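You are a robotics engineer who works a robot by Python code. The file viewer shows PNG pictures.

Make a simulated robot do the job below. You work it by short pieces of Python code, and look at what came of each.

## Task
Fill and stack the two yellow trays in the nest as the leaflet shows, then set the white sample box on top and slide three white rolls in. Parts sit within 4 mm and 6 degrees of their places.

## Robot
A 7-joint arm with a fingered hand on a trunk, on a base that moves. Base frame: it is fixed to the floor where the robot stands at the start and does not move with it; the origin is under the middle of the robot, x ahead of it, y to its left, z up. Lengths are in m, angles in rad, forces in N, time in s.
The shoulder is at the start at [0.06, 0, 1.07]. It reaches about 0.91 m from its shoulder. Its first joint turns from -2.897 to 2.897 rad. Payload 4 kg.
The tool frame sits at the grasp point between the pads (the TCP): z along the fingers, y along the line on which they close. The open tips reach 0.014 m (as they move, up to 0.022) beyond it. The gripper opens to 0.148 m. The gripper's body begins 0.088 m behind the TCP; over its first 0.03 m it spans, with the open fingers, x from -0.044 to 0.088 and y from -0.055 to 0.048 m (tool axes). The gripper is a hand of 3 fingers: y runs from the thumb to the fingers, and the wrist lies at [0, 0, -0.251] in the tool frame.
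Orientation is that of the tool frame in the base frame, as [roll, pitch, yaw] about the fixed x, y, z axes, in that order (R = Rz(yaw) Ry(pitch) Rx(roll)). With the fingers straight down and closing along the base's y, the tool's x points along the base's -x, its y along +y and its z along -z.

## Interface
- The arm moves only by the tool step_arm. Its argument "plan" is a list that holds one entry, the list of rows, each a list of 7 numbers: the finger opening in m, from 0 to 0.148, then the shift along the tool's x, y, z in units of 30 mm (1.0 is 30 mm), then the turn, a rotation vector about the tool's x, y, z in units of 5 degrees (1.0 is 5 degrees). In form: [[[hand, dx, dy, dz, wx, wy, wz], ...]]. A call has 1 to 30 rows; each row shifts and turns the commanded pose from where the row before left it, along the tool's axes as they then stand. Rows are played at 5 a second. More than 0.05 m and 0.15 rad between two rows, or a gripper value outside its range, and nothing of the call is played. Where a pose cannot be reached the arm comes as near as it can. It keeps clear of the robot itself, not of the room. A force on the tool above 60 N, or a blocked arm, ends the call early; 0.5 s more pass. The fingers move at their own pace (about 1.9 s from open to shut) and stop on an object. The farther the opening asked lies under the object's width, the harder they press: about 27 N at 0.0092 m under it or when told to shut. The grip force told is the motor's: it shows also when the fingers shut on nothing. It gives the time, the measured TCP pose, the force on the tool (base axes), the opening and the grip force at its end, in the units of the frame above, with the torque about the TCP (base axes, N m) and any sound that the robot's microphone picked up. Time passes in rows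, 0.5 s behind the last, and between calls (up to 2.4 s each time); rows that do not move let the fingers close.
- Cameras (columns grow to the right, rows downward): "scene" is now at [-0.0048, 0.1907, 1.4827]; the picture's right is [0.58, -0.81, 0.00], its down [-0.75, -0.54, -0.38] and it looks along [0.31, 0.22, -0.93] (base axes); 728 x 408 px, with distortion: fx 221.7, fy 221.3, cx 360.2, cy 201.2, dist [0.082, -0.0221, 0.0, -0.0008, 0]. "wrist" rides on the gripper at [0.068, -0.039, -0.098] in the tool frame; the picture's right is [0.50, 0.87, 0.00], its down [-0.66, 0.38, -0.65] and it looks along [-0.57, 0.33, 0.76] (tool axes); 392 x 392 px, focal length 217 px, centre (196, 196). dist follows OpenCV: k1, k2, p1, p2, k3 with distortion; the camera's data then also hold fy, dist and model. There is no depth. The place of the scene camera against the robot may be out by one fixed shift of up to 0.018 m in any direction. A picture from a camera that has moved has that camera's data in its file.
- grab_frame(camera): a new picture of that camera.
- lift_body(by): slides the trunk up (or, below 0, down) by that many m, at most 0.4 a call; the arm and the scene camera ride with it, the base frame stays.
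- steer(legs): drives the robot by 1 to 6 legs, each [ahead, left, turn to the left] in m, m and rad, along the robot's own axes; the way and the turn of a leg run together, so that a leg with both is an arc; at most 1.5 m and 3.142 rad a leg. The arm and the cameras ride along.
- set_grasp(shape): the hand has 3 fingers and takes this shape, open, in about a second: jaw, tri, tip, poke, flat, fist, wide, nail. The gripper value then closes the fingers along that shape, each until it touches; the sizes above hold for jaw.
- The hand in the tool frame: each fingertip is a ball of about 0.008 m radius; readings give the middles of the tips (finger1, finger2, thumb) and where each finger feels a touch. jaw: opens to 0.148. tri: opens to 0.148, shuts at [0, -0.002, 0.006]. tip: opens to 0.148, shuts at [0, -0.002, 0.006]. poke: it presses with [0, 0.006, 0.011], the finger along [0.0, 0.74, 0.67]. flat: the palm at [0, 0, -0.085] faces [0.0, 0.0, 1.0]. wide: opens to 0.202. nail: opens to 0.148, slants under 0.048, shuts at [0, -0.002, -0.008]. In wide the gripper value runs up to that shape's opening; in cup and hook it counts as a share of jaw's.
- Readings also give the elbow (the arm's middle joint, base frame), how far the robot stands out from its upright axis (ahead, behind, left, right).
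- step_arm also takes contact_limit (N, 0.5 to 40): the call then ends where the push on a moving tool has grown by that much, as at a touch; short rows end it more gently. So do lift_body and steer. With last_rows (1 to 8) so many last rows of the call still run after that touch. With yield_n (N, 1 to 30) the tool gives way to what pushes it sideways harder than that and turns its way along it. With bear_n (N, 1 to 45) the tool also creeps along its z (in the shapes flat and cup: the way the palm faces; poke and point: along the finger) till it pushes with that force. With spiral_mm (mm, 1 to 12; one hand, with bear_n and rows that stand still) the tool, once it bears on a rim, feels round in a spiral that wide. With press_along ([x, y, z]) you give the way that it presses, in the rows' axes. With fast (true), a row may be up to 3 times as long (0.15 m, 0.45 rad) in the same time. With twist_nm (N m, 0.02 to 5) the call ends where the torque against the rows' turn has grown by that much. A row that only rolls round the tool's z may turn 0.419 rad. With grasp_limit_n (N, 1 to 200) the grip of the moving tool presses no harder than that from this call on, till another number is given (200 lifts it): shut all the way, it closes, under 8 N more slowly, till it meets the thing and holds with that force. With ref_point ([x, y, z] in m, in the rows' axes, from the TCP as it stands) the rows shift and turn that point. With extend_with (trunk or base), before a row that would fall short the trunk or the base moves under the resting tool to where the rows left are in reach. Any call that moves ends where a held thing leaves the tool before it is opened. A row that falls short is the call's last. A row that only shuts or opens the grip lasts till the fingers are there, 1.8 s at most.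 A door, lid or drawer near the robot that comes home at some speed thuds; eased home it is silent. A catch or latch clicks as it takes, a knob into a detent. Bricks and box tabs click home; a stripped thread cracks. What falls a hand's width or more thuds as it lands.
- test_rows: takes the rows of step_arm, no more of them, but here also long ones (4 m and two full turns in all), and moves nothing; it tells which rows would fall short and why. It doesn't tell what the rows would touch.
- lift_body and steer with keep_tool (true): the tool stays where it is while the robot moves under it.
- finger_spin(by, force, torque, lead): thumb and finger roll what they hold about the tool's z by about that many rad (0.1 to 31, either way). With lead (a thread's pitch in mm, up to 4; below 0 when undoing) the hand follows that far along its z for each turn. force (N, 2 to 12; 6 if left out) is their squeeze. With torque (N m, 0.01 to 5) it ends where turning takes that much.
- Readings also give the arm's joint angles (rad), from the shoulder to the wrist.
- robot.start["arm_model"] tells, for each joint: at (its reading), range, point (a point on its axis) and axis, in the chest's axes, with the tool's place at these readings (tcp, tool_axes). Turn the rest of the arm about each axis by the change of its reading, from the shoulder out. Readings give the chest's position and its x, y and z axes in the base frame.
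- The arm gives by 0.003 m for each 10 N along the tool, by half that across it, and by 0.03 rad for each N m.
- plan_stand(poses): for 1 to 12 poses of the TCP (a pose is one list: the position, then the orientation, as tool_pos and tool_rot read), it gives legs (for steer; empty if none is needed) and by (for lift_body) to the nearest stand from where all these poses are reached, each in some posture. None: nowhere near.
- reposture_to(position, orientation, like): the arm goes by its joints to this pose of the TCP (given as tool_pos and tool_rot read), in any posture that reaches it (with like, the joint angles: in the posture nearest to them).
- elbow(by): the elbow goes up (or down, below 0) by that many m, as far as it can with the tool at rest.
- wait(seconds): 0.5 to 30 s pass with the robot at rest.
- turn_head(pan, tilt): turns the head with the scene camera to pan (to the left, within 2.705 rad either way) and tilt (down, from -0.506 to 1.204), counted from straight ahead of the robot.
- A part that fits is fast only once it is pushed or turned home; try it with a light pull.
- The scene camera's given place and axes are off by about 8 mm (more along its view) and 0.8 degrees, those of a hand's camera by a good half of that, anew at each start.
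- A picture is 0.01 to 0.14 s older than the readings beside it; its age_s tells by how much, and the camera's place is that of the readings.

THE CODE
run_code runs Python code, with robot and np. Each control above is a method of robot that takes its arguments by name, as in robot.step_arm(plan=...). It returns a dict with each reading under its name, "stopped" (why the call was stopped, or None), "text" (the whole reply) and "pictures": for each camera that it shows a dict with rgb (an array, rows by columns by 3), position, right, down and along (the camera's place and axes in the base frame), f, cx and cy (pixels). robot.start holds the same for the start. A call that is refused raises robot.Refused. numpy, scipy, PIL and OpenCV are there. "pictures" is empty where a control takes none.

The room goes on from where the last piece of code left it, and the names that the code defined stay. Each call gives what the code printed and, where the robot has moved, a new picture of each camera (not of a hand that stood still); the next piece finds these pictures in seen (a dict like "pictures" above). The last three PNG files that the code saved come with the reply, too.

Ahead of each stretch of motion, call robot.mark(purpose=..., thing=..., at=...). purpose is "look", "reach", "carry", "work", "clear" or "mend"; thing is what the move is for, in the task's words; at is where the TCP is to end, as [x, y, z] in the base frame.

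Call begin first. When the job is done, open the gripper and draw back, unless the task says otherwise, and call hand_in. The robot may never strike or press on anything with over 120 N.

Request:
begin()

```text
The code runs in /workdir/runs/start0.
time_s: 0.0
tool_pos: [0.2058, -0.2587, 1.1132]
tool_rot: [3.141, 0.001, 3.141]
contact_force: [0.0, 0.4, 0.1]
ft_torque: [0.0, 0.02, 0.01]
gripper_width: 0.1481
grasp_force: 0.1
shape: jaw
fingertips: [[0.0707, 0.041, 0.0059], [-0.071, 0.0406, 0.0058], [-0.0007, -0.0815, 0.0058]]
joint angles: [-0.059, -0.333, -0.88, 1.998, -0.26, 1.367, -2.307]
elbow: [-0.025, -0.0336, 1.3958]
trunk travel left (down, up): [-0.505, 0.085]
robot x, y, heading: [-0.0032, -0.0036, -0.002]
stands out: [0.29, 0.285, 0.338, 0.349]
chest position: [0.0007, 0.0, 1.0693]
chest axes: [[1.0, 0.0, 0.0], [0.0, 1.0, 0.0], [0.0, 0.0, 1.0]]
head pan, tilt: [0.623, 1.182]
at 0 s; pictures: scene, wrist
```

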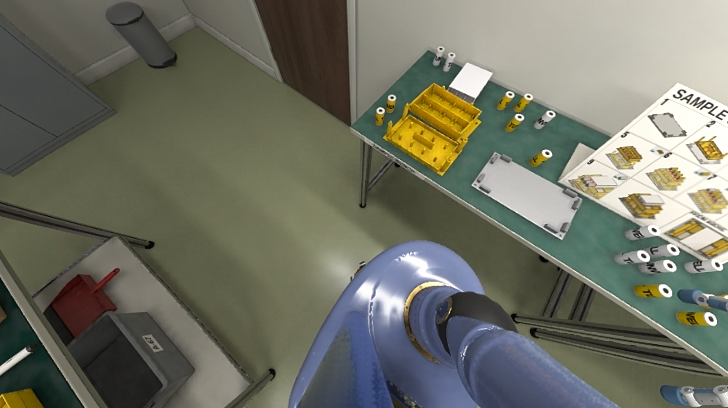

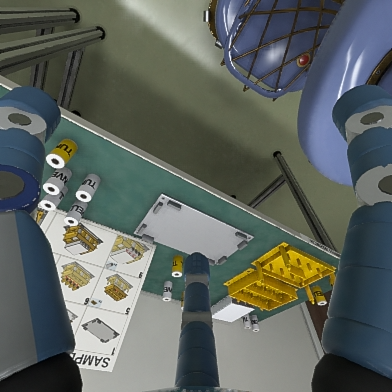

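```python
import numpy as np, cv2
from PIL import Image
s=robot.start
print(s.keys())
print(s['text'])
for k,v in s['pictures'].items():
    print(k,{a:(b if a!='rgb' else b.shape) for a,b in v.items()})
print(s['arm_model'])
im=s['pictures']['scene']['rgb']
Image.fromarray(im[20:340,340:728]).resize((388*4,320*4),Image.LANCZOS).save('a.png')
Image.fromarray(s['pictures']['wrist']['rgb']).resize((392*3,392*3),Image.LANCZOS).save('b.png')
print([m for m in dir(robot) if not m.startswith('_')])
```

```text
dict_keys(['stopped', 'text', 'time_s', 'tool_pos', 'tool_rot', 'contact_force', 'ft_torque', 'gripper_width', 'grasp_force', 'shape', 'fingertips', 'joint angles', 'elbow', 'trunk travel left (down, up)', 'robot x, y, heading', 'stands out', 'chest position', 'chest axes', 'head pan, tilt', 'pictures', 'arm_model'])
time_s: 0.0
tool_pos: [0.2058, -0.2587, 1.1132]
tool_rot: [3.141, 0.001, 3.141]
contact_force: [0.0, 0.4, 0.1]
ft_torque: [0.0, 0.02, 0.01]
gripper_width: 0.1481
grasp_force: 0.1
shape: jaw
fingertips: [[0.0707, 0.041, 0.0059], [-0.071, 0.0406, 0.0058], [-0.0007, -0.0815, 0.0058]]
joint angles: [-0.059, -0.333, -0.88, 1.998, -0.26, 1.367, -2.307]
elbow: [-0.025, -0.0336, 1.3958]
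trunk travel left (down, up): [-0.505, 0.085]
robot x, y, heading: [-0.0032, -0.0036, -0.002]
stands out: [0.29, 0.285, 0.338, 0.349]
chest position: [0.0007, 0.0, 1.0693]
chest axes: [[1.0, 0.0, 0.0], [0.0, 1.0, 0.0], [0.0, 0.0, 1.0]]
head pan, tilt: [0.623, 1.182]
scene {'position': array([-0.0048,  0.1907,  1.4827]), 'right': array([ 0.5831, -0.8124,  0.    ]), 'down': array([-0.7518, -0.5397, -0.3789]), 'along': array([ 0.3078,  0.2209, -0.9254]), 'f': 221.7, 'cx': 360.2, 'cy': 201.2, 'fy': 221.3, 'dist': array([ 0.082 , -0.0221,  0.    , -0.0008,  0.    ]), 'model': 'radial', 'age_s': 0.108, 'rgb': (408, 728, 3)}
wrist {'position': array([ 0.1402, -0.2959,  1.2131]), 'right': array([-4.991e-01,  8.665e-01, -2.000e-04]), 'down': array([0.6554, 0.3777, 0.654 ]), 'along': array([ 0.5668,  0.3262, -0.7565]), 'f': 217.4, 'cx': 196.0, 'cy': 196.0, 'age_s': 0.1, 'rgb': (392, 392, 3)}
{'at': [-0.05986, -0.33353, -0.87895, 1.9991, -0.2604, 1.36694, -2.30785], 'range': [[-2.86234, 2.86234], [-1.46608, 2.05949], [-2.56563, 2.56563], [0.03491, 2.56563], [-2.86234, 2.86234], [-2.00713, 2.00713], [-3.00197, 3.00197]], 'point': [[0.06, 0.0, -0.1617], [0.0601, 0.0, 0.0002], [0.027, -0.002, 0.0956], [-0.0263, -0.0334, 0.3259], [0.0477, -0.1133, 0.3395], [0.2072, -0.258, 0.2949], [0.2072, -0.258, 0.2249]], 'axis': [[0.0, 0.0, -1.0], [-0.0599, 0.9982, 0.0], [-0.3268, -0.0196, 0.9449], [0.6881, 0.6804, 0.2521], [0.7251, -0.6583, -0.2025], [0.6722, 0.7404, 0.0], [-0.0001, 0.0001, -1.0]], 'slides': [False, False, False, False, False, False, False], 'tcp': [0.2071, -0.258, 0.0443], 'tool_axes': [[-1.0, 0.0, 0.0001], [0.0, 1.0, 0.0001], [-0.0001, 0.0001, -1.0]]}
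['Refused', 'start']
at 0 s; pictures: a.png, b.png
```

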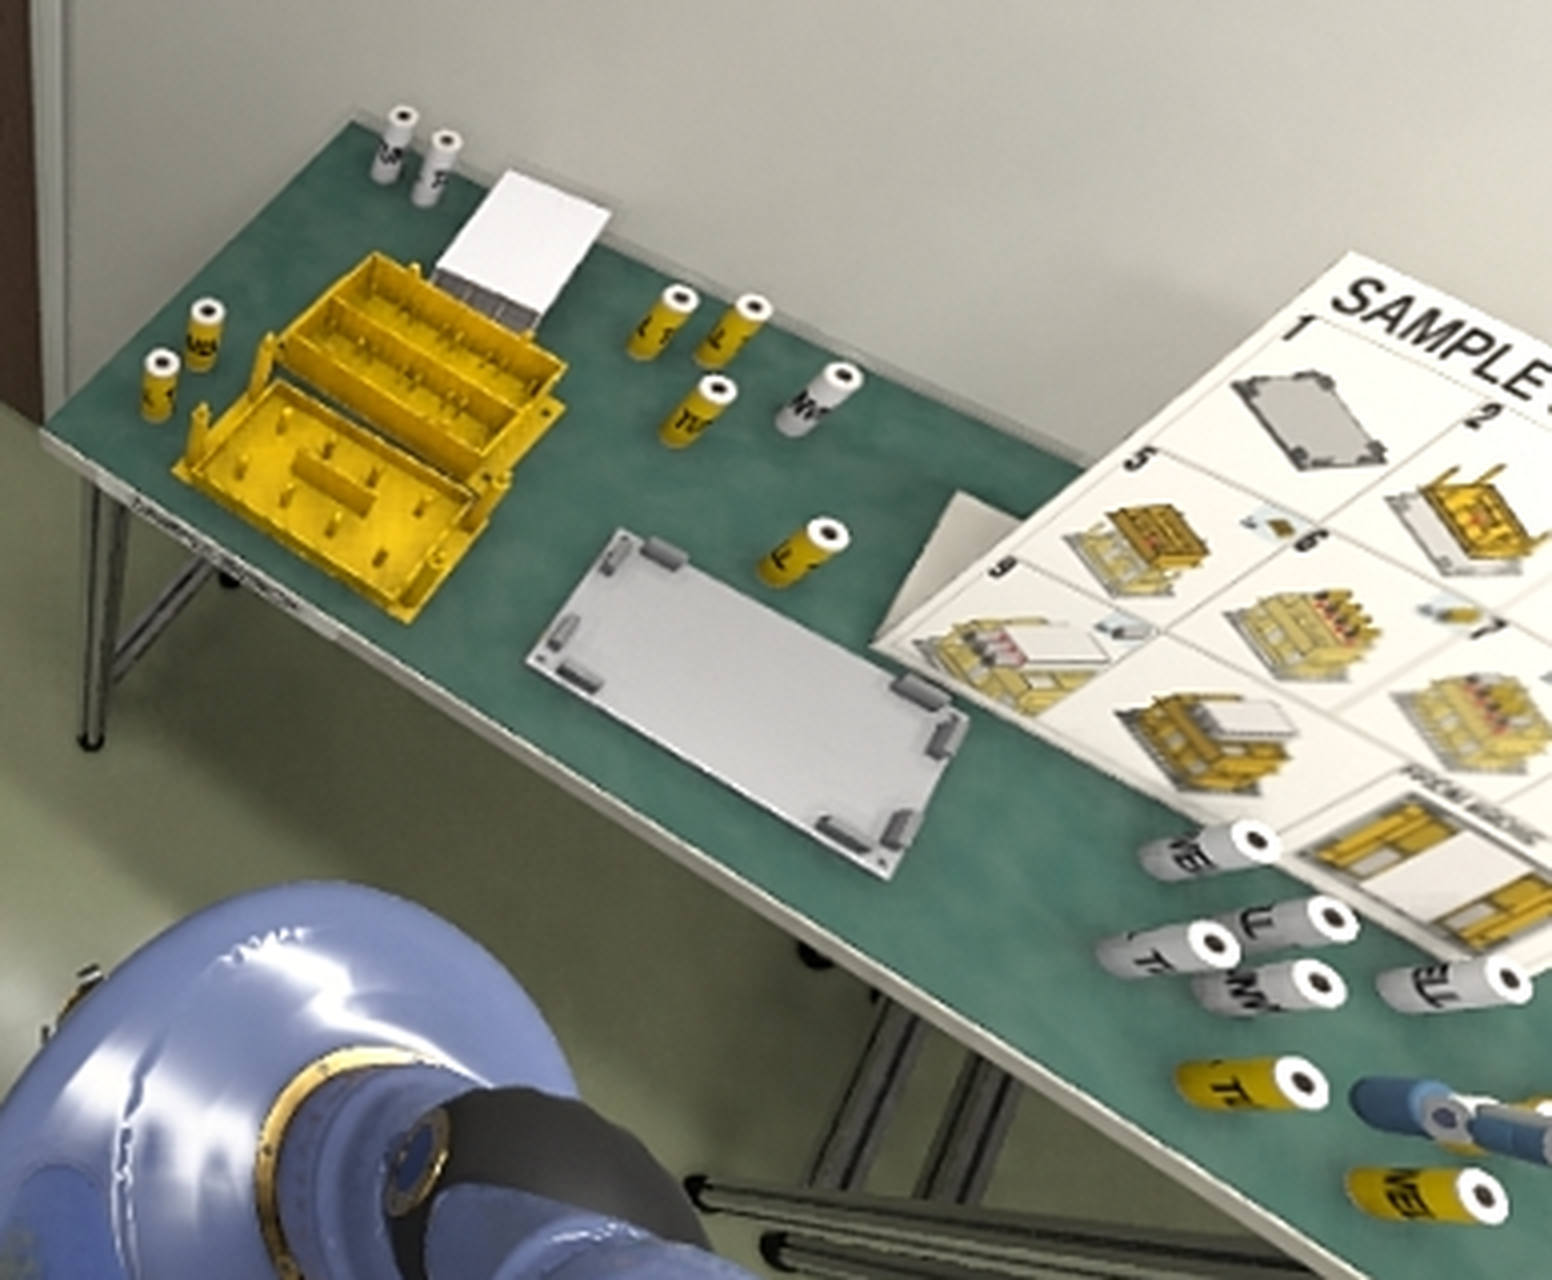

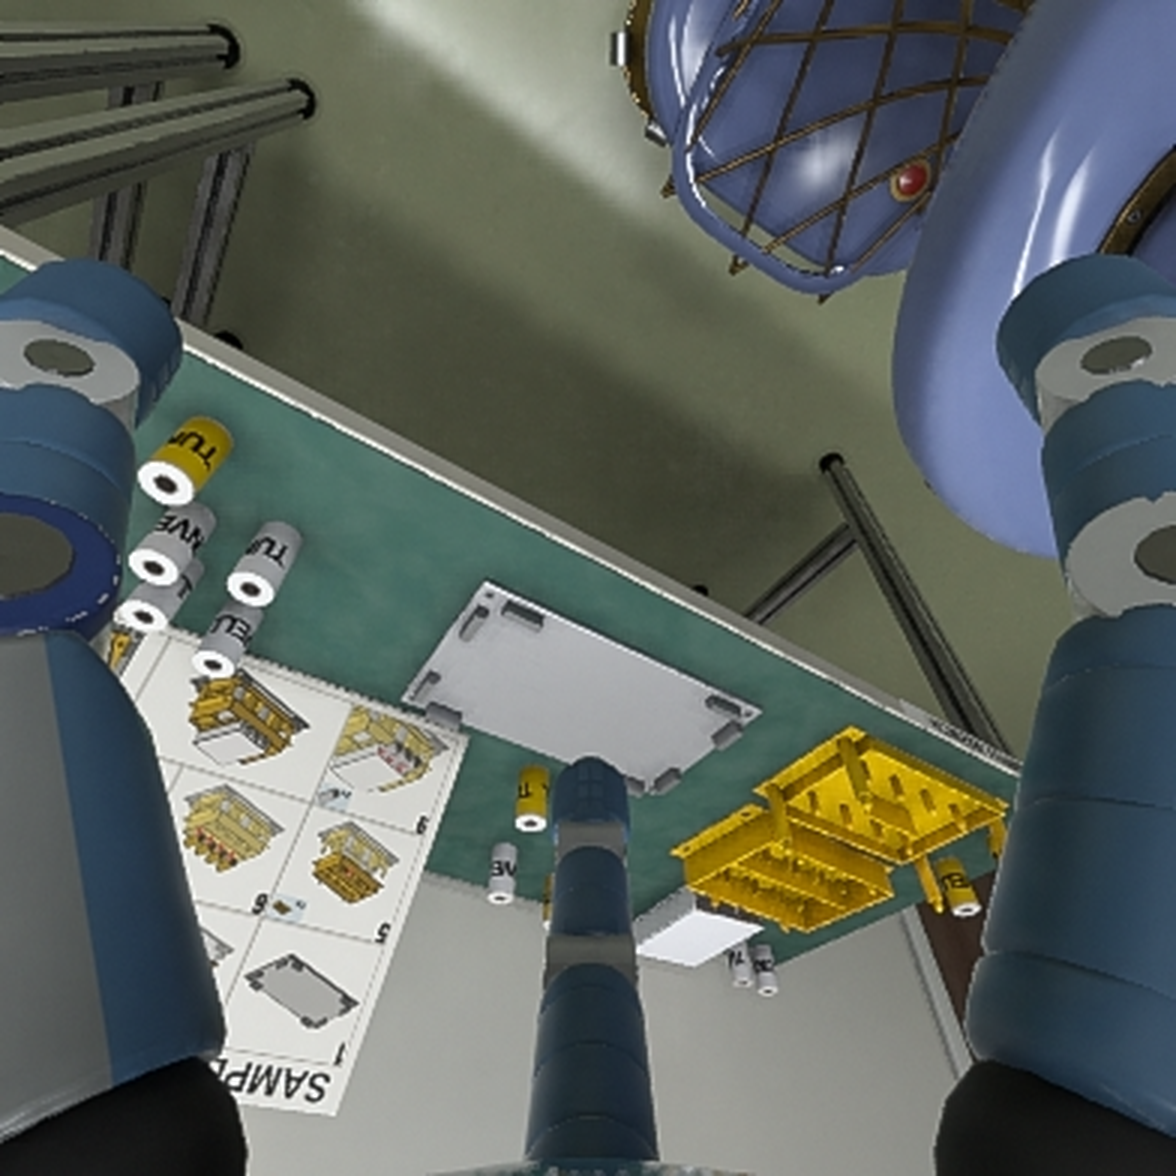

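```python
from scipy.spatial.transform import Rotation as Rot
def Kd(p):
    K=np.array([[p['f'],0,p['cx']],[0,p.get('fy',p['f']),p['cy']],[0,0,1.]])
    d=np.array(p.get('dist',np.zeros(5)),float)
    return K,d
def Rc(p): return np.stack([p['right'],p['down'],p['along']],1)
def ray(p,u,v):
    K,d=Kd(p)
    q=cv2.undistortPointsIter(np.array([[[u,v]]],float),K,d,None,None,(3,50,1e-9))[0,0]
    r=Rc(p)@np.array([q[0],q[1],1.]); return r/np.linalg.norm(r)
def onz(p,u,v,z):
    r=ray(p,u,v); o=np.array(p['position']); return o+r*(z-o[2])/r[2]
def proj(p,X):
    X=np.atleast_2d(np.array(X,float)); K,d=Kd(p)
    Y=(X-np.array(p['position']))@Rc(p)
    return cv2.projectPoints(Y.reshape(-1,1,3),np.zeros(3),np.zeros(3),K,d)[0].reshape(-1,2)
def tri(obs):
    A=np.zeros((3,3));b=np.zeros(3)
    for p,u,v in obs:
        r=ray(p,u,v);M=np.eye(3)-np.outer(r,r);A+=M;b+=M@np.array(p['position'])
    X=np.linalg.solve(A,b)
    return X,[np.round(proj(p,X)[0]-[u,v],1) for p,u,v in obs]
S0=s['pictures']['scene'];W0=s['pictures']['wrist']
def a2(u,v): return (340+(u+.5)/4-.5,20+(v+.5)/4-.5)
def b2(u,v): return ((u+.5)/3-.5,(v+.5)/3-.5)
for a,b in [((889,878),(486,581)),((526,660),(760,712)),((968,716),(402,698)),((1350,252),(335,1113)),((873,648),(467,735)),((1213,943),(251,589)),((1302,1082),(166,484)),((828,533),(531,824))]:
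    print(tri([(S0,*a2(*a)),(W0,*b2(*b))]))
```

```text
(array([ 0.46867744, -0.19932472,  0.81304877]), [array([ 1.3, -0.9]), array([ 0.8, -1.5])])
(array([0.47939134, 0.08755821, 0.82204945]), [array([ 1.1, -1.2]), array([ 0.8, -1.5])])
(array([ 0.63499769, -0.2083879 ,  0.81392187]), [array([ 2.6, -1.3]), array([ 1.5, -2.1])])
(array([ 0.80302731, -0.14057385,  1.0852705 ]), [array([ 6.6, -2.8]), array([ 3.1, -4.5])])
(array([ 0.65660222, -0.13323762,  0.81309513]), [array([ 2.7, -1.6]), array([ 1.5, -2.3])])
(array([ 0.51454643, -0.35054452,  0.86076092]), [array([ 3.5, -1.3]), array([ 2.2, -2.7])])
(array([ 0.45804942, -0.41632329,  0.8550098 ]), [array([ 3.1, -1.2]), array([ 2.2, -2.7])])
(array([ 0.68172022, -0.04536419,  0.87132105]), [array([ 2.8, -1.8]), array([ 1.5, -2.4])])
at 0 s; pictures: none, as the robot has not moved
```

```python
robot.mark(purpose="look",thing="leaflet",at=[0.2058,-0.2587,1.1132])
r=robot.turn_head(pan=0.1,tilt=1.0)
print(r['text'])
S1=r['pictures']['scene']
print({a:b for a,b in S1.items() if a!='rgb'})
def crop(p,x0,y0,x1,y1,k,fn):
    im=p['rgb'] if isinstance(p,dict) else p
    Image.fromarray(im[y0:y1,x0:x1]).resize((int((x1-x0)*k),int((y1-y0)*k)),Image.LANCZOS).save(fn)
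crop(S1,380,0,728,300,4,'a.png')
```

```text
time_s: 1.4
tool_pos: [0.2058, -0.2587, 1.1132]
tool_rot: [3.141, 0.001, 3.141]
contact_force: [-0.6, 0.4, -0.2]
ft_torque: [-0.01, -0.01, -0.02]
gripper_width: 0.1481
grasp_force: 0.0
shape: jaw
fingertips: [[0.0707, 0.041, 0.0059], [-0.071, 0.0406, 0.0058], [-0.0007, -0.0815, 0.0058]]
joint angles: [-0.059, -0.333, -0.88, 1.998, -0.26, 1.367, -2.307]
elbow: [-0.025, -0.0336, 1.3958]
trunk travel left (down, up): [-0.505, 0.085]
robot x, y, heading: [-0.0032, -0.0036, -0.002]
stands out: [0.29, 0.285, 0.335, 0.349]
chest position: [0.0008, 0.0, 1.0693]
chest axes: [[1.0, 0.0, 0.0], [0.0, 1.0, 0.0], [0.0, 0.0, 1.0]]
head pan, tilt: [0.101, 1.002]
Traceback (most recent call last):
  File "code3", line 5, in <module>
    S1=r['pictures']['scene']
       ~~~~~~~~~~~~~^^^^^^^^^
KeyError: 'scene'
at 1 s; pictures: scene, wrist
```

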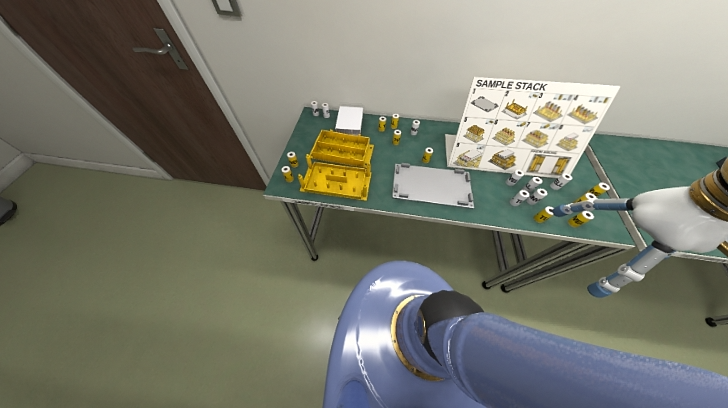

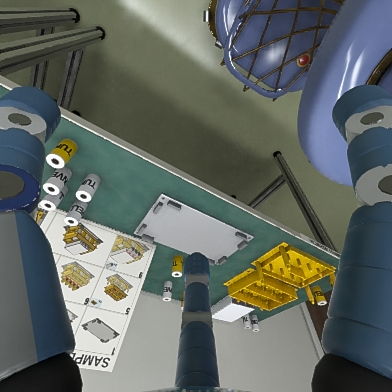

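```python
S1=seen['scene']
print({a:b for a,b in S1.items() if a!='rgb'})
def crop(p,x0,y0,x1,y1,k,fn):
    im=p['rgb'] if isinstance(p,dict) else p
    Image.fromarray(im[y0:y1,x0:x1]).resize((int((x1-x0)*k),int((y1-y0)*k)),Image.LANCZOS).save(fn)
g=robot.grab_frame(camera='scene'); print(g.keys(), g['text'])
fr=[robot.grab_frame(camera='scene')['pictures']['scene']['rgb'].astype(float) for i in range(8)]
print(np.std(fr,0).mean())
S1['rgb']=np.mean(fr,0).round().astype(np.uint8)
crop(S1,440,70,630,240,7,'a.png')
crop(S1,260,90,480,220,7,'b.png')
```

```text
{'position': array([0.0244, 0.1596, 1.4966]), 'right': array([ 0.1011, -0.9949,  0.    ]), 'down': array([-0.8381, -0.0852, -0.5389]), 'along': array([ 0.5361,  0.0545, -0.8424]), 'f': 221.7, 'cx': 360.2, 'cy': 201.2, 'fy': 221.3, 'dist': array([ 0.082 , -0.0221,  0.    , -0.0008,  0.    ]), 'model': 'radial', 'age_s': 0.091}
dict_keys(['stopped', 'text', 'taken', 'pictures']) taken
0.6971216760744104
at 1 s; pictures: a.png, b.png
```

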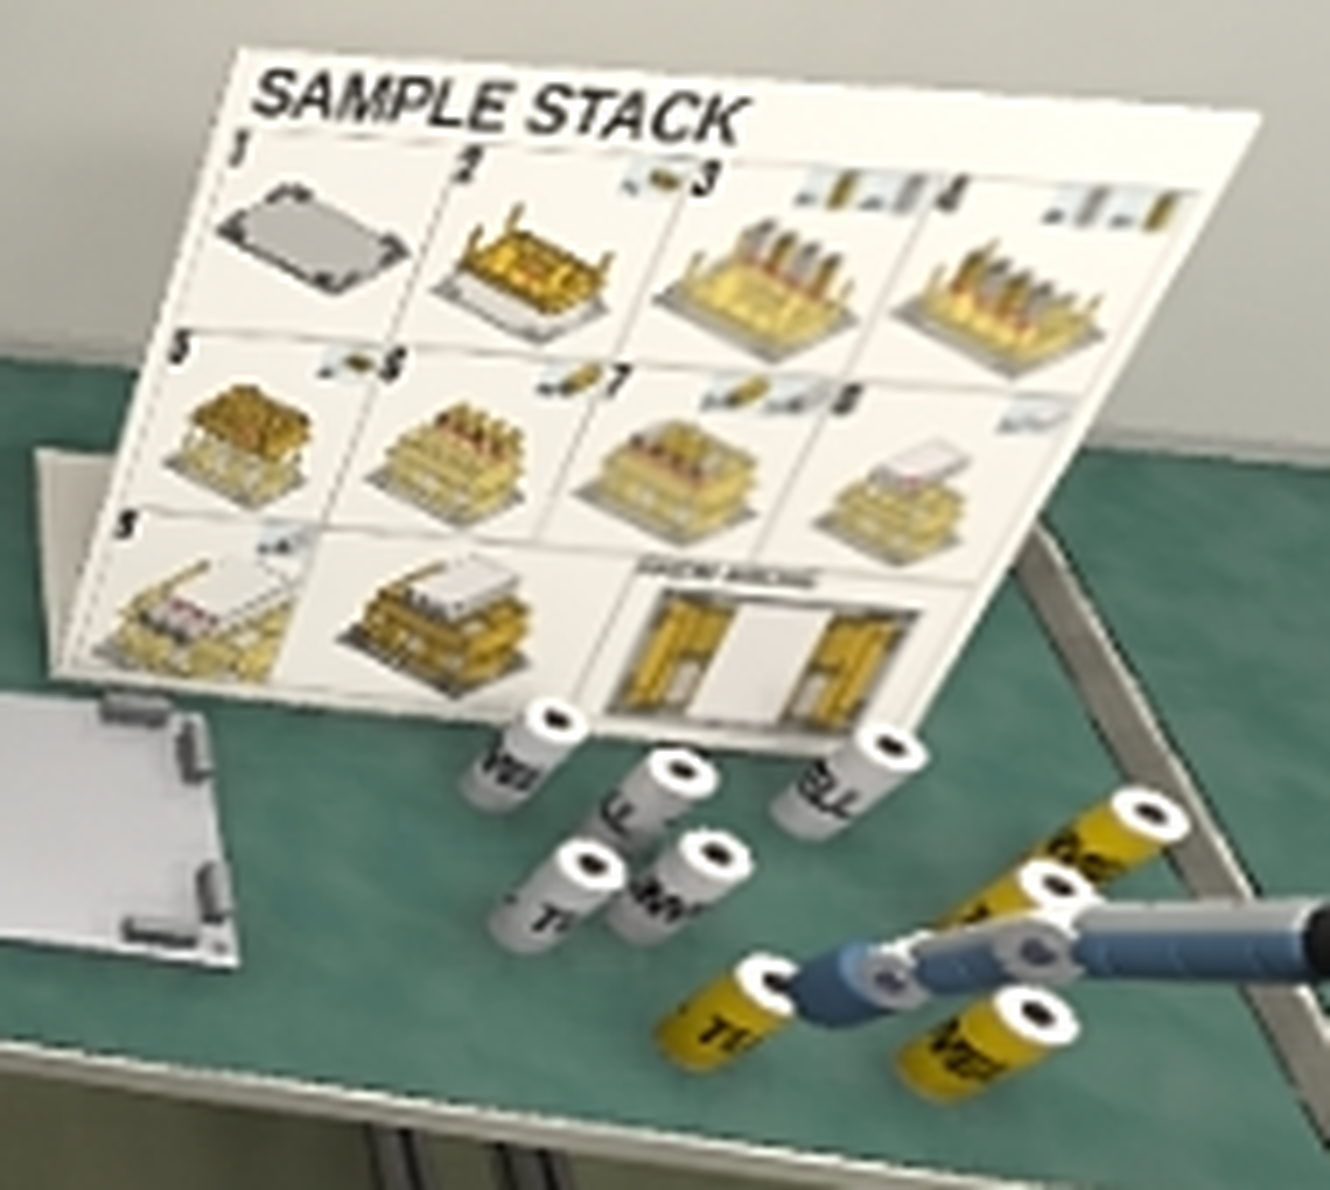

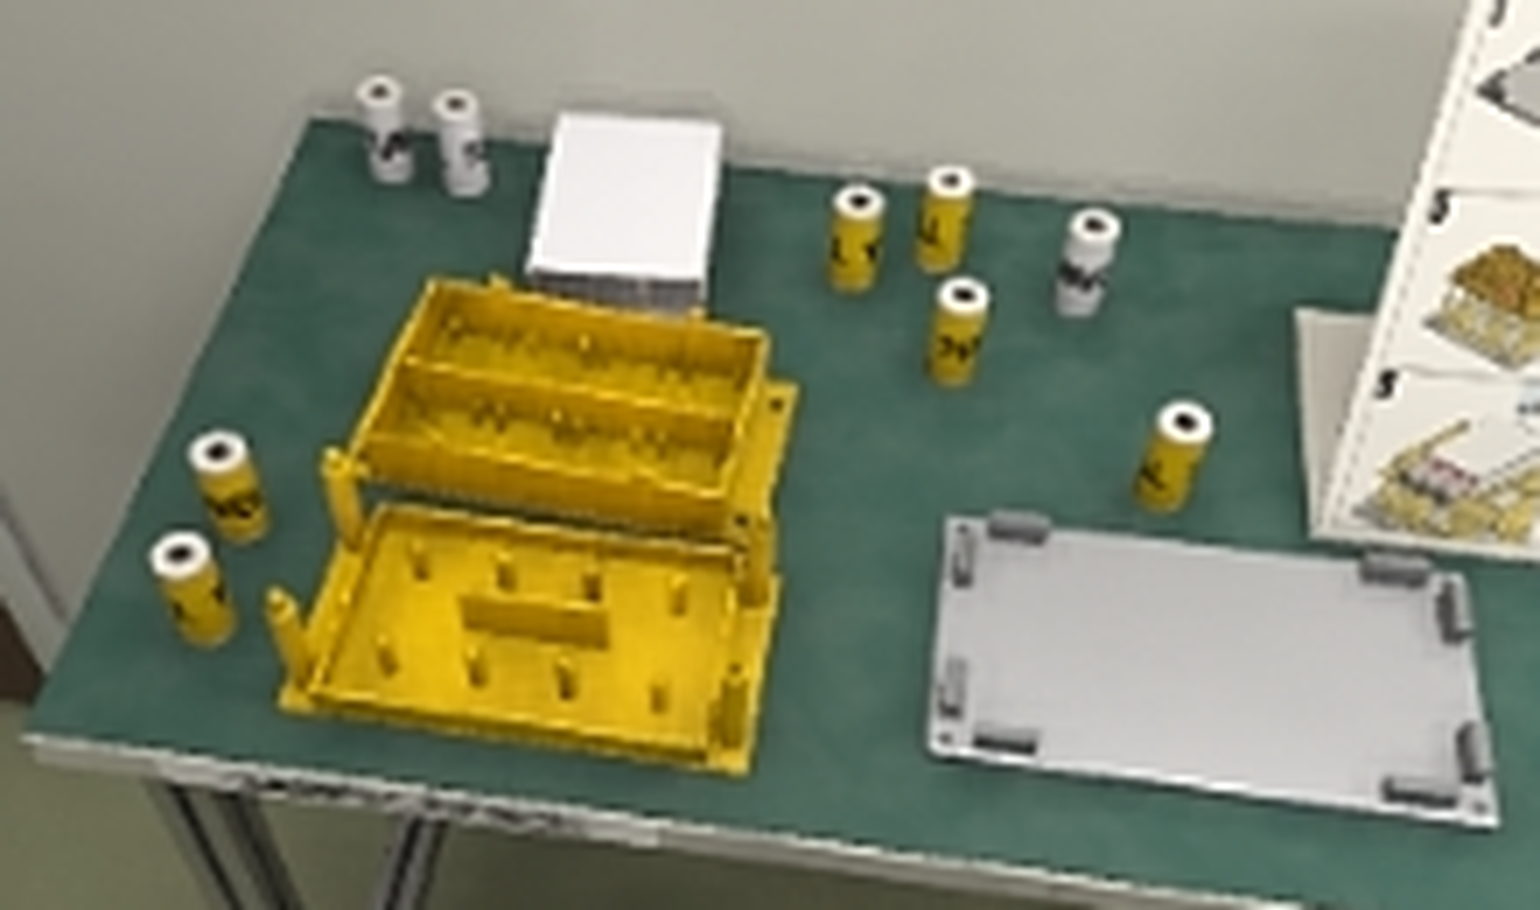

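```python
from scipy.spatial.transform import Slerp
np.set_printoptions(precision=4,suppress=True,linewidth=150)
ST={'r':r}
def rpy(R): return Rot.from_matrix(R).as_euler('xyz')
def mat(e): return Rot.from_euler('xyz',e).as_matrix()
def Rz(a): return Rot.from_euler('z',a,degrees=True).as_matrix()
def Ry(a): return Rot.from_euler('y',a,degrees=True).as_matrix()
def Rx(a): return Rot.from_euler('x',a,degrees=True).as_matrix()
DOWN=np.diag([-1.,1,-1])
def cur(): 
    return np.array(ST['r']['tool_pos'],float),mat(ST['r']['tool_rot'])
def rows_from(poses,p0,R0):
    rows=[]
    for p,R,g in poses:
        d=R0.T@(p-p0)/0.03; w=Rot.from_matrix(R0.T@R).as_rotvec()/np.radians(5)
        rows.append([float(g)]+[float(x) for x in d]+[float(x) for x in w]); p0,R0=p,R
    return rows
def path(wps,p0,R0,g0,v=0.04,w=0.12,blend=0.03,ease=True):
    # wps: list of (p,R,g); returns poses at 5 Hz, corners rounded
    P=[np.array(p0,float)];Rs=[R0];G=[g0]
    for p,R,g in wps:
        P.append(np.array(p,float));Rs.append(Rs[-1] if R is None else R);G.append(G[-1] if g is None else g)
    T=[0]
    for i in range(1,len(P)):
        T.append(T[-1]+max(np.linalg.norm(P[i]-P[i-1])/v,Rot.from_matrix(Rs[i-1].T@Rs[i]).magnitude()/w,1e-3))
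    T=np.array(T);P=np.array(P);sl=Slerp(T,Rot.from_matrix(np.array(Rs)))
    n=int(np.ceil(T[-1]+(1.5 if ease else 0)))
    if ease and n>=4:
        wt=np.ones(n);wt[0]=0.45;wt[-1]=0.3;wt[-2]=0.75
    else: wt=np.ones(n)
    ts=np.cumsum(wt)/wt.sum()*T[-1]; ts=np.minimum(ts,T[-1])
    out=[]
    for t in ts:
        p=np.array([np.interp(t,T,P[:,k]) for k in range(3)])
        for i in range(1,len(T)-1):
            h=min(blend/v,(T[i]-T[i-1])/2,(T[i+1]-T[i])/2)
            if h>1e-6 and abs(t-T[i])<h:
                a=np.array([np.interp(T[i]-h,T,P[:,k]) for k in range(3)]);b=np.array([np.interp(T[i]+h,T,P[:,k]) for k in range(3)])
                u=(t-T[i]+h)/(2*h);p=(1-u)**2*a+2*u*(1-u)*P[i]+u*u*b
        out.append((p,sl(t).as_matrix(),np.interp(t,T,G)))
    return out
def brief(r):
    keys=['time_s','stopped','tool_pos','tool_rot','contact_force','ft_torque','gripper_width','grasp_force','joint angles','elbow']
    print({k:r.get(k) for k in keys})
    for l in r['text'].split('\n'):
        if l.split(':')[0] not in keys+['shape','trunk travel left (down, up)','robot x, y, heading','stands out','chest position','chest axes','head pan, tilt']: print('  >',l)
ST['g']=0.148
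def plan(wps,start=None,**k):
    p0,R0=cur() if start is None else start
    return rows_from(path(wps,p0,R0,ST['g'],**k),p0,R0)
def play(rows,quiet=False,**kw):
    for i in range(0,len(rows),30):
        r=robot.step_arm(plan=[rows[i:i+30]],**kw); ST['r']=r; ST['g']=rows[i:i+30][-1][0]
        if r['stopped']: break
    if not quiet: brief(r)
    return r
def test(rows):
    for i in [0]:
        t=robot.test_rows(plan=[rows[:30]]); print(len(rows),t['text'])
CAM=np.array([0.068,-0.039,-0.098])
Rl=Ry(-33)@Rz(-30)@DOWN
print(Rl@np.array([-0.57,0.33,0.76]))
cam=np.array([0.50,-0.335,1.07])
pl=cam-Rl@CAM
print(pl,[pl+Rl@np.array(f) for f in s['fingertips']])
for uv in [(474,77),(620,86),(448,166)]: print(onz(S1,*uv,1.085),onz(S1,*uv,0.81))
rows=plan([(pl,Rl,None)])
test(rows)
```

```text
[ 0.9663  0.0008 -0.2787]
[ 0.6191 -0.3352  1.0305] [array([ 0.5882, -0.2644,  1.0034]), array([ 0.6909, -0.3356,  1.0702]), array([ 0.5886, -0.4062,  1.0038])]
[ 0.8015 -0.1336  1.085 ] [ 1.3207 -0.3295  0.81  ]
[ 0.7723 -0.5456  1.085 ] [ 1.2719 -1.0168  0.81  ]
[ 0.4085 -0.0148  1.085 ] [ 0.6651 -0.1314  0.81  ]
13 every row is in reach
fingertips at the last pose, as now bent (base frame): [[0.589, -0.263, 1.003], [0.693, -0.334, 1.07], [0.589, -0.405, 1.004]]
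at 1 s; pictures: scene, wrist
```

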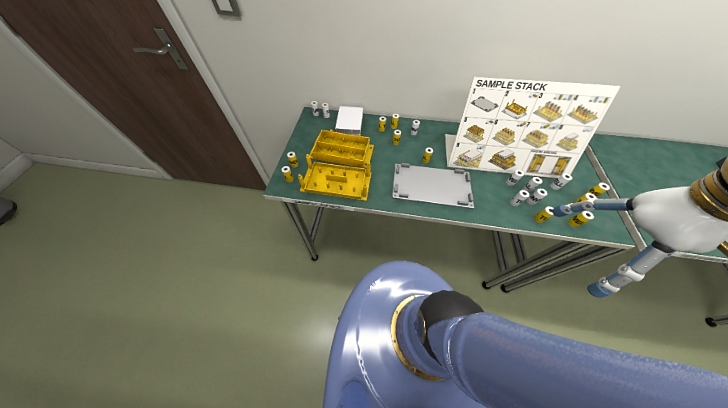

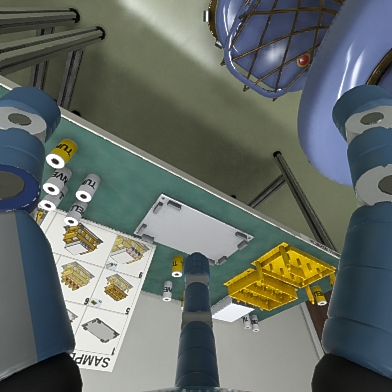

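```python
pl=np.array([0.625,-0.365,1.04])
robot.mark(purpose="look",thing="leaflet",at=pl.tolist())
r=play(plan([(pl,Rl,None)]))
def grab(c,n=4):
    ps=[robot.grab_frame(camera=c)['pictures'][c] for i in range(n)]
    p=dict(ps[-1]); p['rgb']=np.mean([q['rgb'].astype(float) for q in ps],0).round().astype(np.uint8)
    p['tool']=cur()
    return p
W1=grab('wrist')
Image.fromarray(W1['rgb'][::-1,::-1]).resize((392*4,392*4),Image.LANCZOS).save('a.png')
```

```text
{'time_s': 4.4, 'stopped': None, 'tool_pos': [0.6271, -0.3635, 1.0395], 'tool_rot': [2.831, 0.487, 2.54], 'contact_force': [-0.1, -0.2, -0.7], 'ft_torque': [-0.03, -0.02, 0.0], 'gripper_width': 0.1481, 'grasp_force': 0.0, 'joint angles': [0.288, 0.815, -0.796, 1.159, 1.096, 1.115, -2.243], 'elbow': [0.3029, -0.0996, 1.2804]}
  > fingertips: [[0.0707, 0.041, 0.0059], [-0.071, 0.0406, 0.0058], [-0.0007, -0.0815, 0.0058]]
  > joints allow a turn about the tool's z of: [5.236, -0.873]
at 4 s; pictures: scene, wrist, a.png
```

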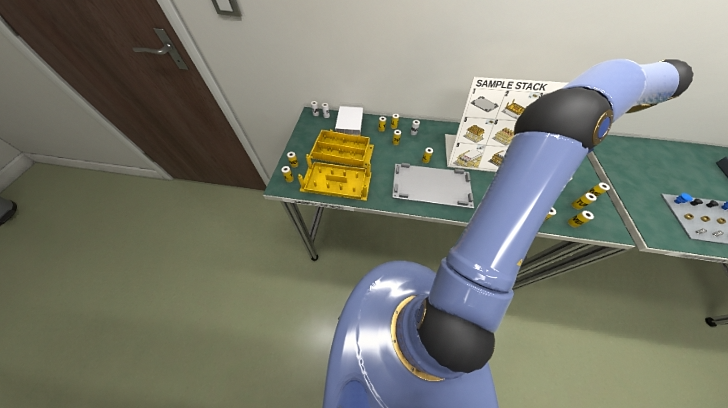

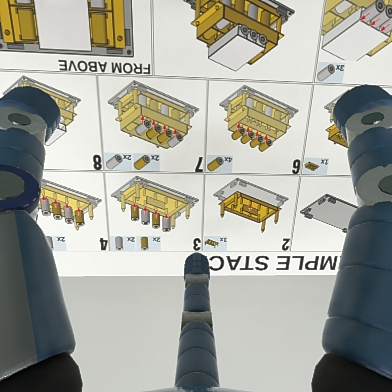

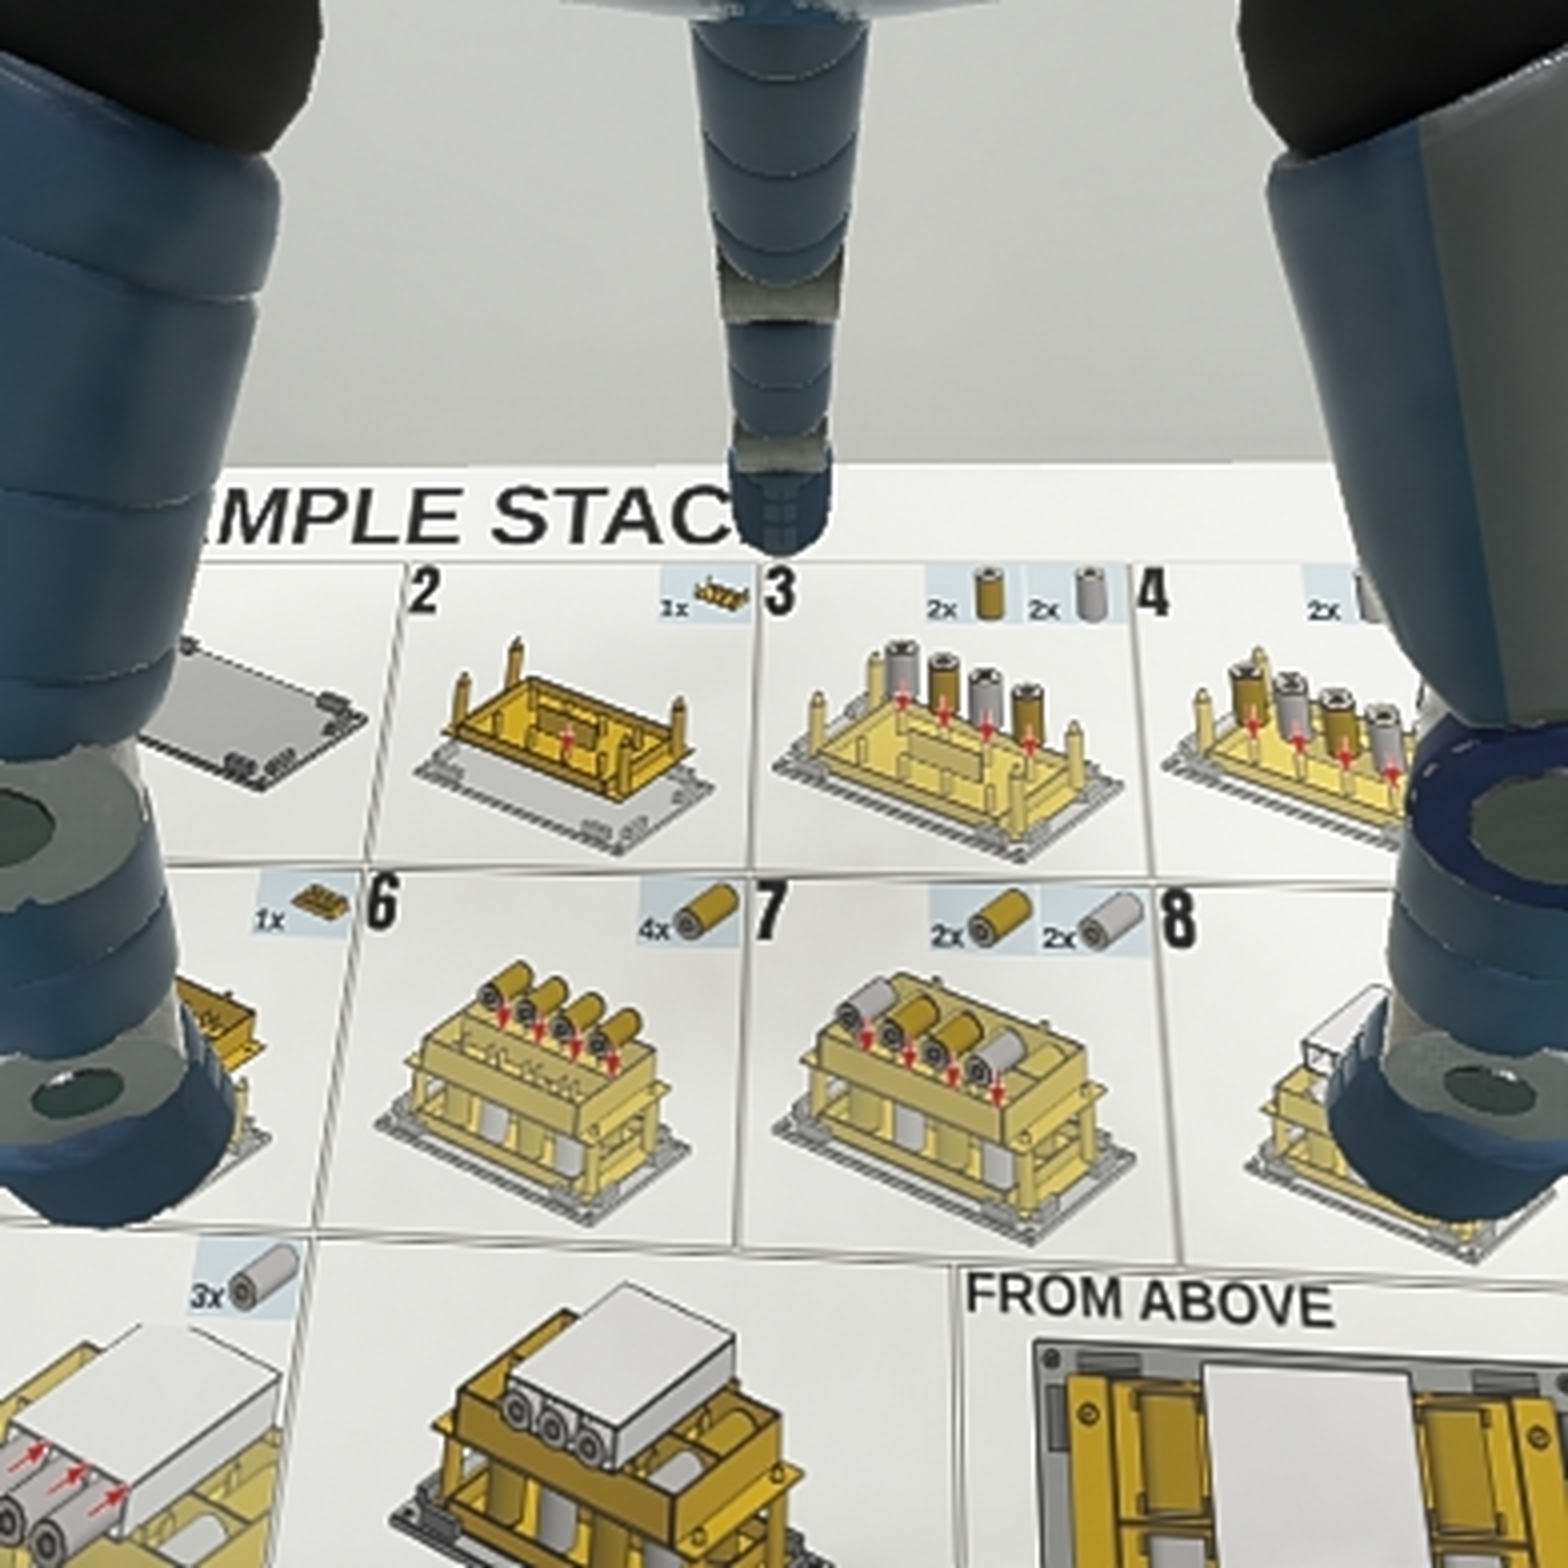

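```python
im=W1['rgb'][::-1,::-1].copy()
crop(im,90,135,360,320,5.5,'a.png')
crop(im,0,300,392,392,4,'b.png')
S2=grab('scene')
crop(S2,540,150,728,260,7,'c.png')
```

```text
at 4 s; pictures: a.png, b.png, c.png
```

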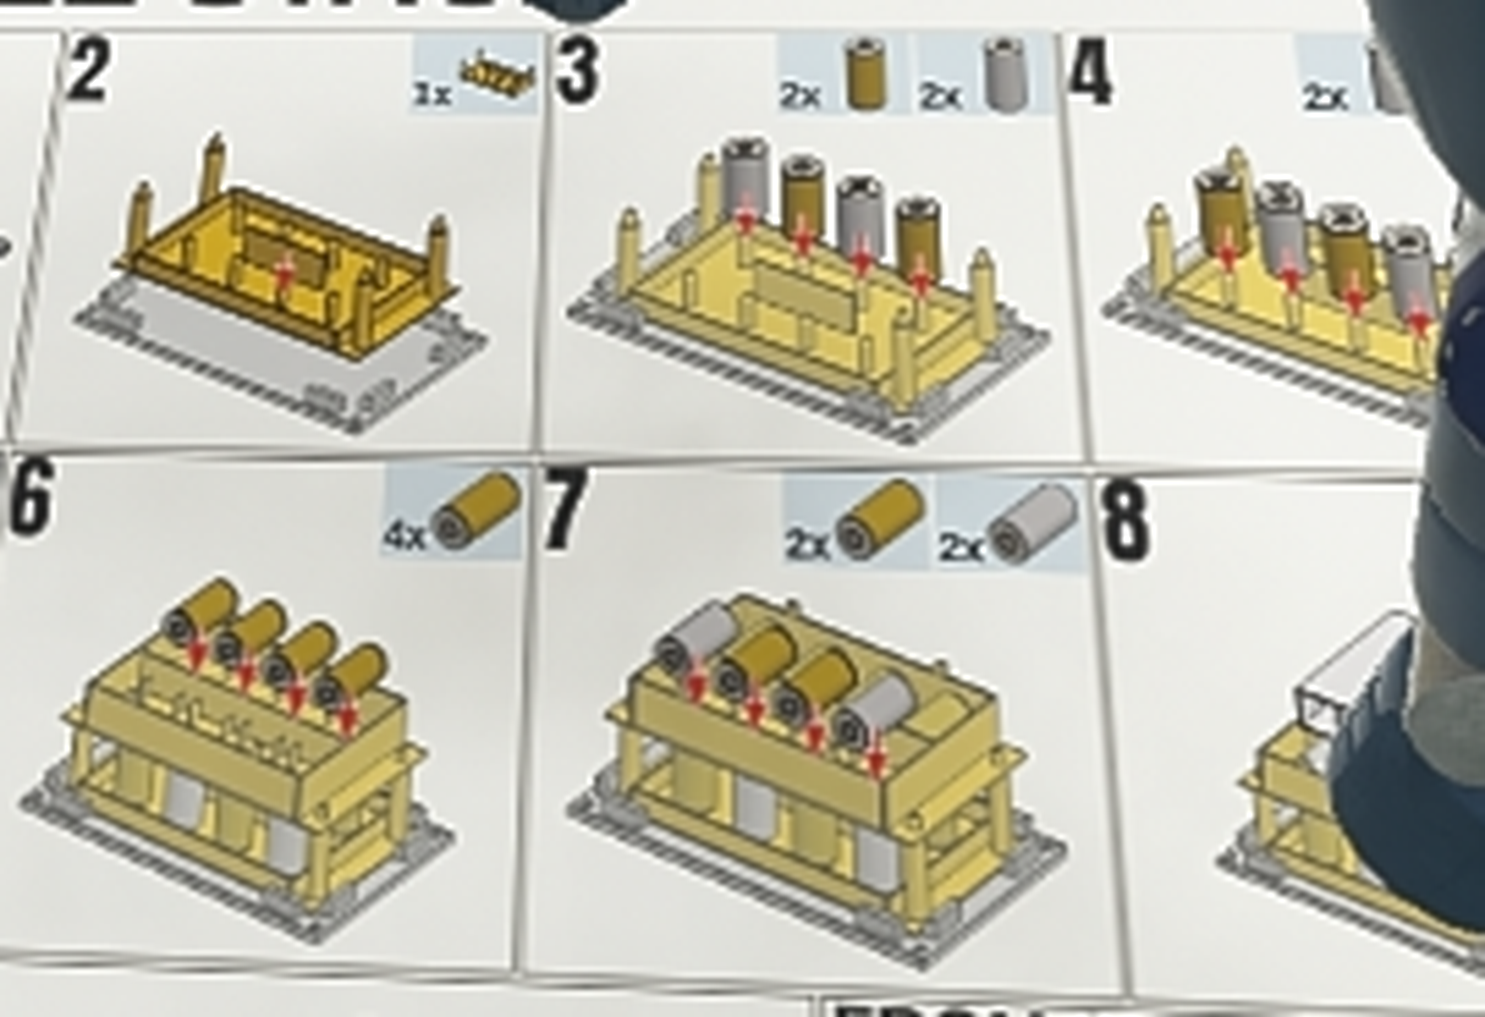

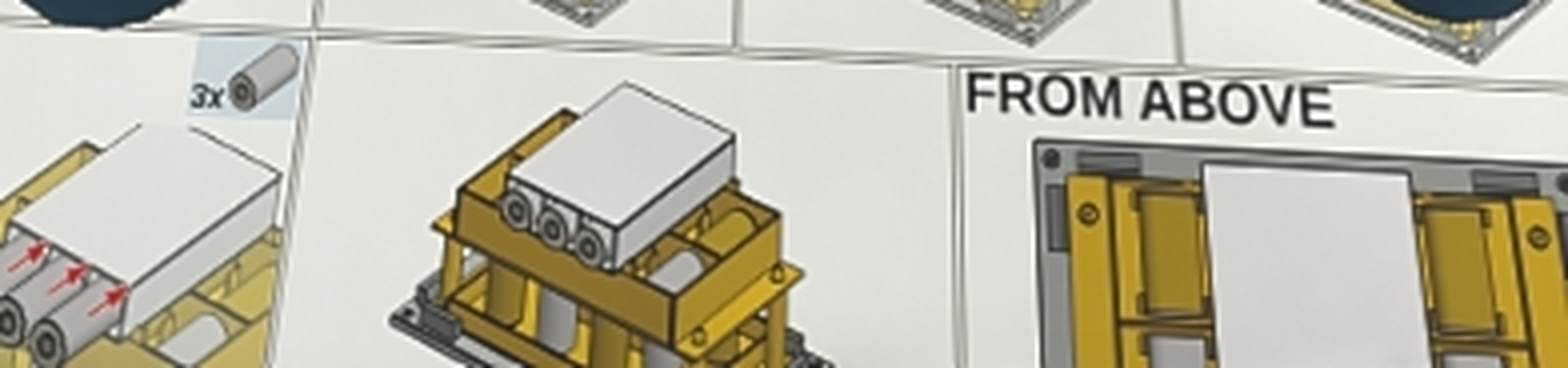

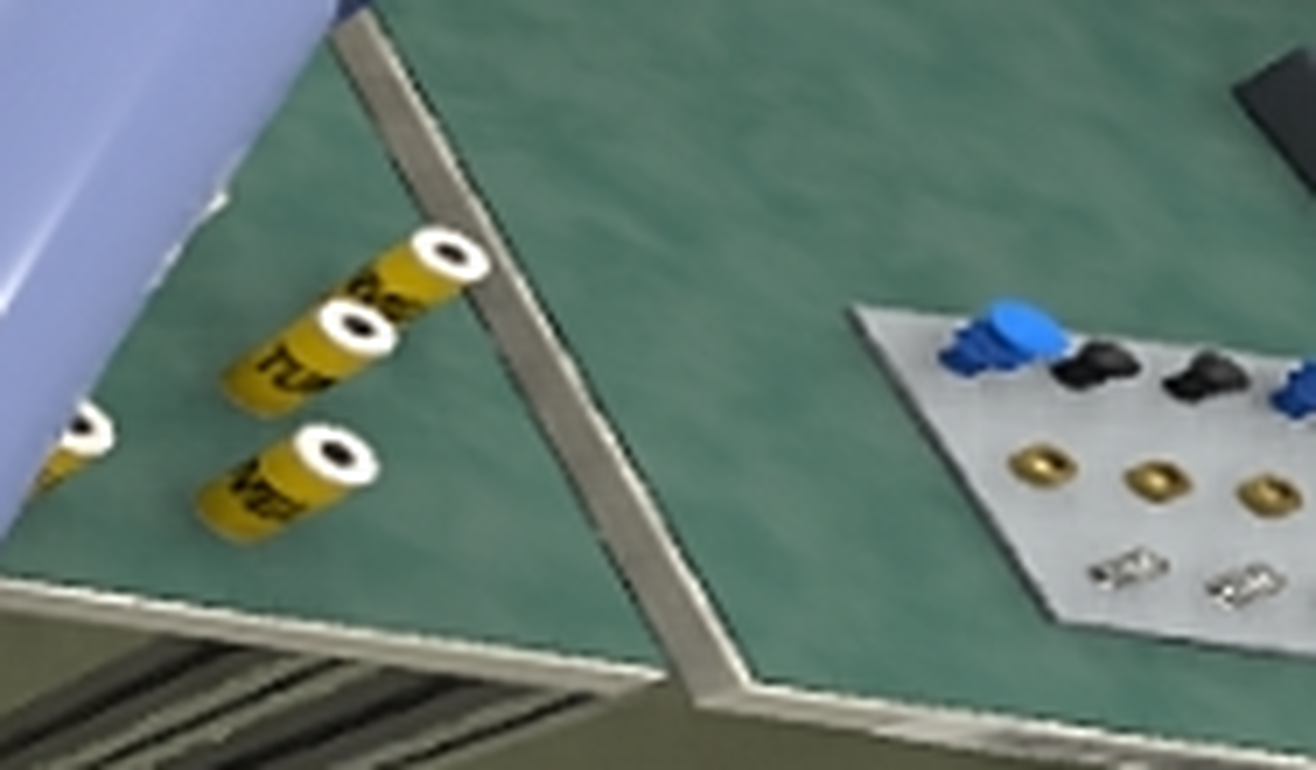

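```python
AM=s['arm_model']
def fk(q,chest,axes=np.eye(3),full=False):
    R=np.eye(3);t=np.zeros(3);pts=[]
    for i in range(7):
        a=np.array(AM['axis'][i]);a=a/np.linalg.norm(a);c=np.array(AM['point'][i])
        Ri=Rot.from_rotvec(a*(q[i]-AM['at'][i])).as_matrix();ti=c-Ri@c
        pts.append(R@c+t)
        t=R@ti+t;R=R@Ri
    A=np.array(axes).T
    p=A@(R@np.array(AM['tcp'])+t)+np.array(chest);Rt=A@R@np.array(AM['tool_axes']).T
    if full: return p,Rt,[A@x+np.array(chest) for x in pts]
    return p,Rt
W0['tool']=(np.array(s['tool_pos']),mat(s['tool_rot']))
for W,rr in [(W0,s),(W1,ST['r'])]:
    p,R=W['tool']; print('cam in tool',R.T@(W['position']-p)); print(R.T@Rc(W))
    pf,Rf=fk(rr['joint angles'],rr['chest position']); print('fk',pf-p,Rot.from_matrix(Rf@R.T).as_rotvec(),rr['chest position'],rr['robot x, y, heading'])
print(Rot.from_matrix(cur()[1]@Rl.T).as_rotvec())
def c1(u,v): return (260+(u+.5)/7-.5,90+(v+.5)/7-.5)
def c0(u,v): return (440+(u+.5)/7-.5,70+(v+.5)/7-.5)
for n,uv in dict(w1=(379,92),w2=(456,104),y1=(859,201),y2=(951,180),y3=(964,295),g1=(1095,226),y4=(1187,421),y5=(219,451),y6=(180,554)).items(): print(n,onz(S1,*c1(*uv),0.865))
for n,uv in dict(g2=(557,719),g3=(683,771),g4=(892,746),g5=(592,863),g6=(715,853),y7=(777,985),y8=(1037,1015),y9=(1058,885),y10=(1152,812)).items(): print(n,onz(S1,*c0(*uv),0.865))
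for n,uv in dict(t1=(25,738),t2=(310,120),tr1=(280,708),tr2=(748,770),tr3=(780,577),n1=(930,750),n2=(1498,824),n3=(1464,574),n4=(947,516),u1=(797,386)).items(): print(n,onz(S1,*c1(*uv),0.81))
for n,uv in dict(b1=(558,114),b2=(722,124),b3=(706,281),b4=(528,269),u1=(432,282),u2=(768,334),u3=(727,498),u4=(355,440)).items(): print(n,onz(S1,*c1(*uv),0.85))
```

```text
cam in tool [ 0.0655 -0.0372 -0.1   ]
[[ 0.4996 -0.6558 -0.5658]
 [ 0.8662  0.3785  0.3261]
 [ 0.0002 -0.6531  0.7573]]
fk [0.0017 0.0002 0.0006] [-0.0006  0.0007 -0.0025] [0.0007, 0.0, 1.0693] [-0.0032, -0.0036, -0.002]
cam in tool [ 0.0667 -0.0379 -0.0987]
[[ 0.5014 -0.6546 -0.5658]
 [ 0.8652  0.3786  0.3288]
 [-0.0011 -0.6544  0.7562]]
fk [-0.0005 -0.0014 -0.0001] [-0.0006 -0.      0.0008] [0.0007, -0.0001, 1.0695] [-0.0032, -0.0036, -0.002]
[-0.0001  0.0051 -0.0003]
w1 [0.9419 0.4681 0.865 ]
w2 [0.9355 0.4158 0.865 ]
y1 [0.8661 0.1478 0.865 ]
y2 [0.8916 0.091  0.865 ]
y3 [0.7858 0.081  0.865 ]
g1 [0.8552 0.0022 0.865 ]
y4 [ 0.6926 -0.0444  0.865 ]
y5 [0.6151 0.4889 0.865 ]
y6 [0.5402 0.4896 0.865 ]
g2 [ 0.6053 -0.35    0.865 ]
g3 [ 0.5762 -0.3998  0.865 ]
g4 [ 0.6013 -0.5013  0.865 ]
g5 [ 0.5148 -0.3421  0.865 ]
g6 [ 0.5263 -0.3989  0.865 ]
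y7 [ 0.4532 -0.4018  0.865 ]
y8 [ 0.4486 -0.5041  0.865 ]
y9 [ 0.522  -0.5423  0.865 ]
y10 [ 0.5701 -0.6018  0.865 ]
t1 [0.4522 0.5626 0.81  ]
t2 [0.9846 0.5363 0.81  ]
tr1 [0.485  0.4359 0.81  ]
tr2 [0.4708 0.1819 0.81  ]
tr3 [0.6042 0.175  0.81  ]
n1 [0.4932 0.0868 0.81  ]
n2 [ 0.4765 -0.1989  0.81  ]
n3 [ 0.6428 -0.2077  0.81  ]
n4 [0.6601 0.081  0.81  ]
u1 [0.759  0.1762 0.81  ]
b1 [0.9543 0.3524 0.85  ]
b2 [0.9554 0.2423 0.85  ]
b3 [0.8013 0.2375 0.85  ]
b4 [0.8006 0.3483 0.85  ]
u1 [0.7823 0.4049 0.85  ]
u2 [0.7583 0.1957 0.85  ]
u3 [0.6244 0.2079 0.85  ]
u4 [0.6461 0.4231 0.85  ]
at 4 s; pictures: none, as the robot has not moved
```

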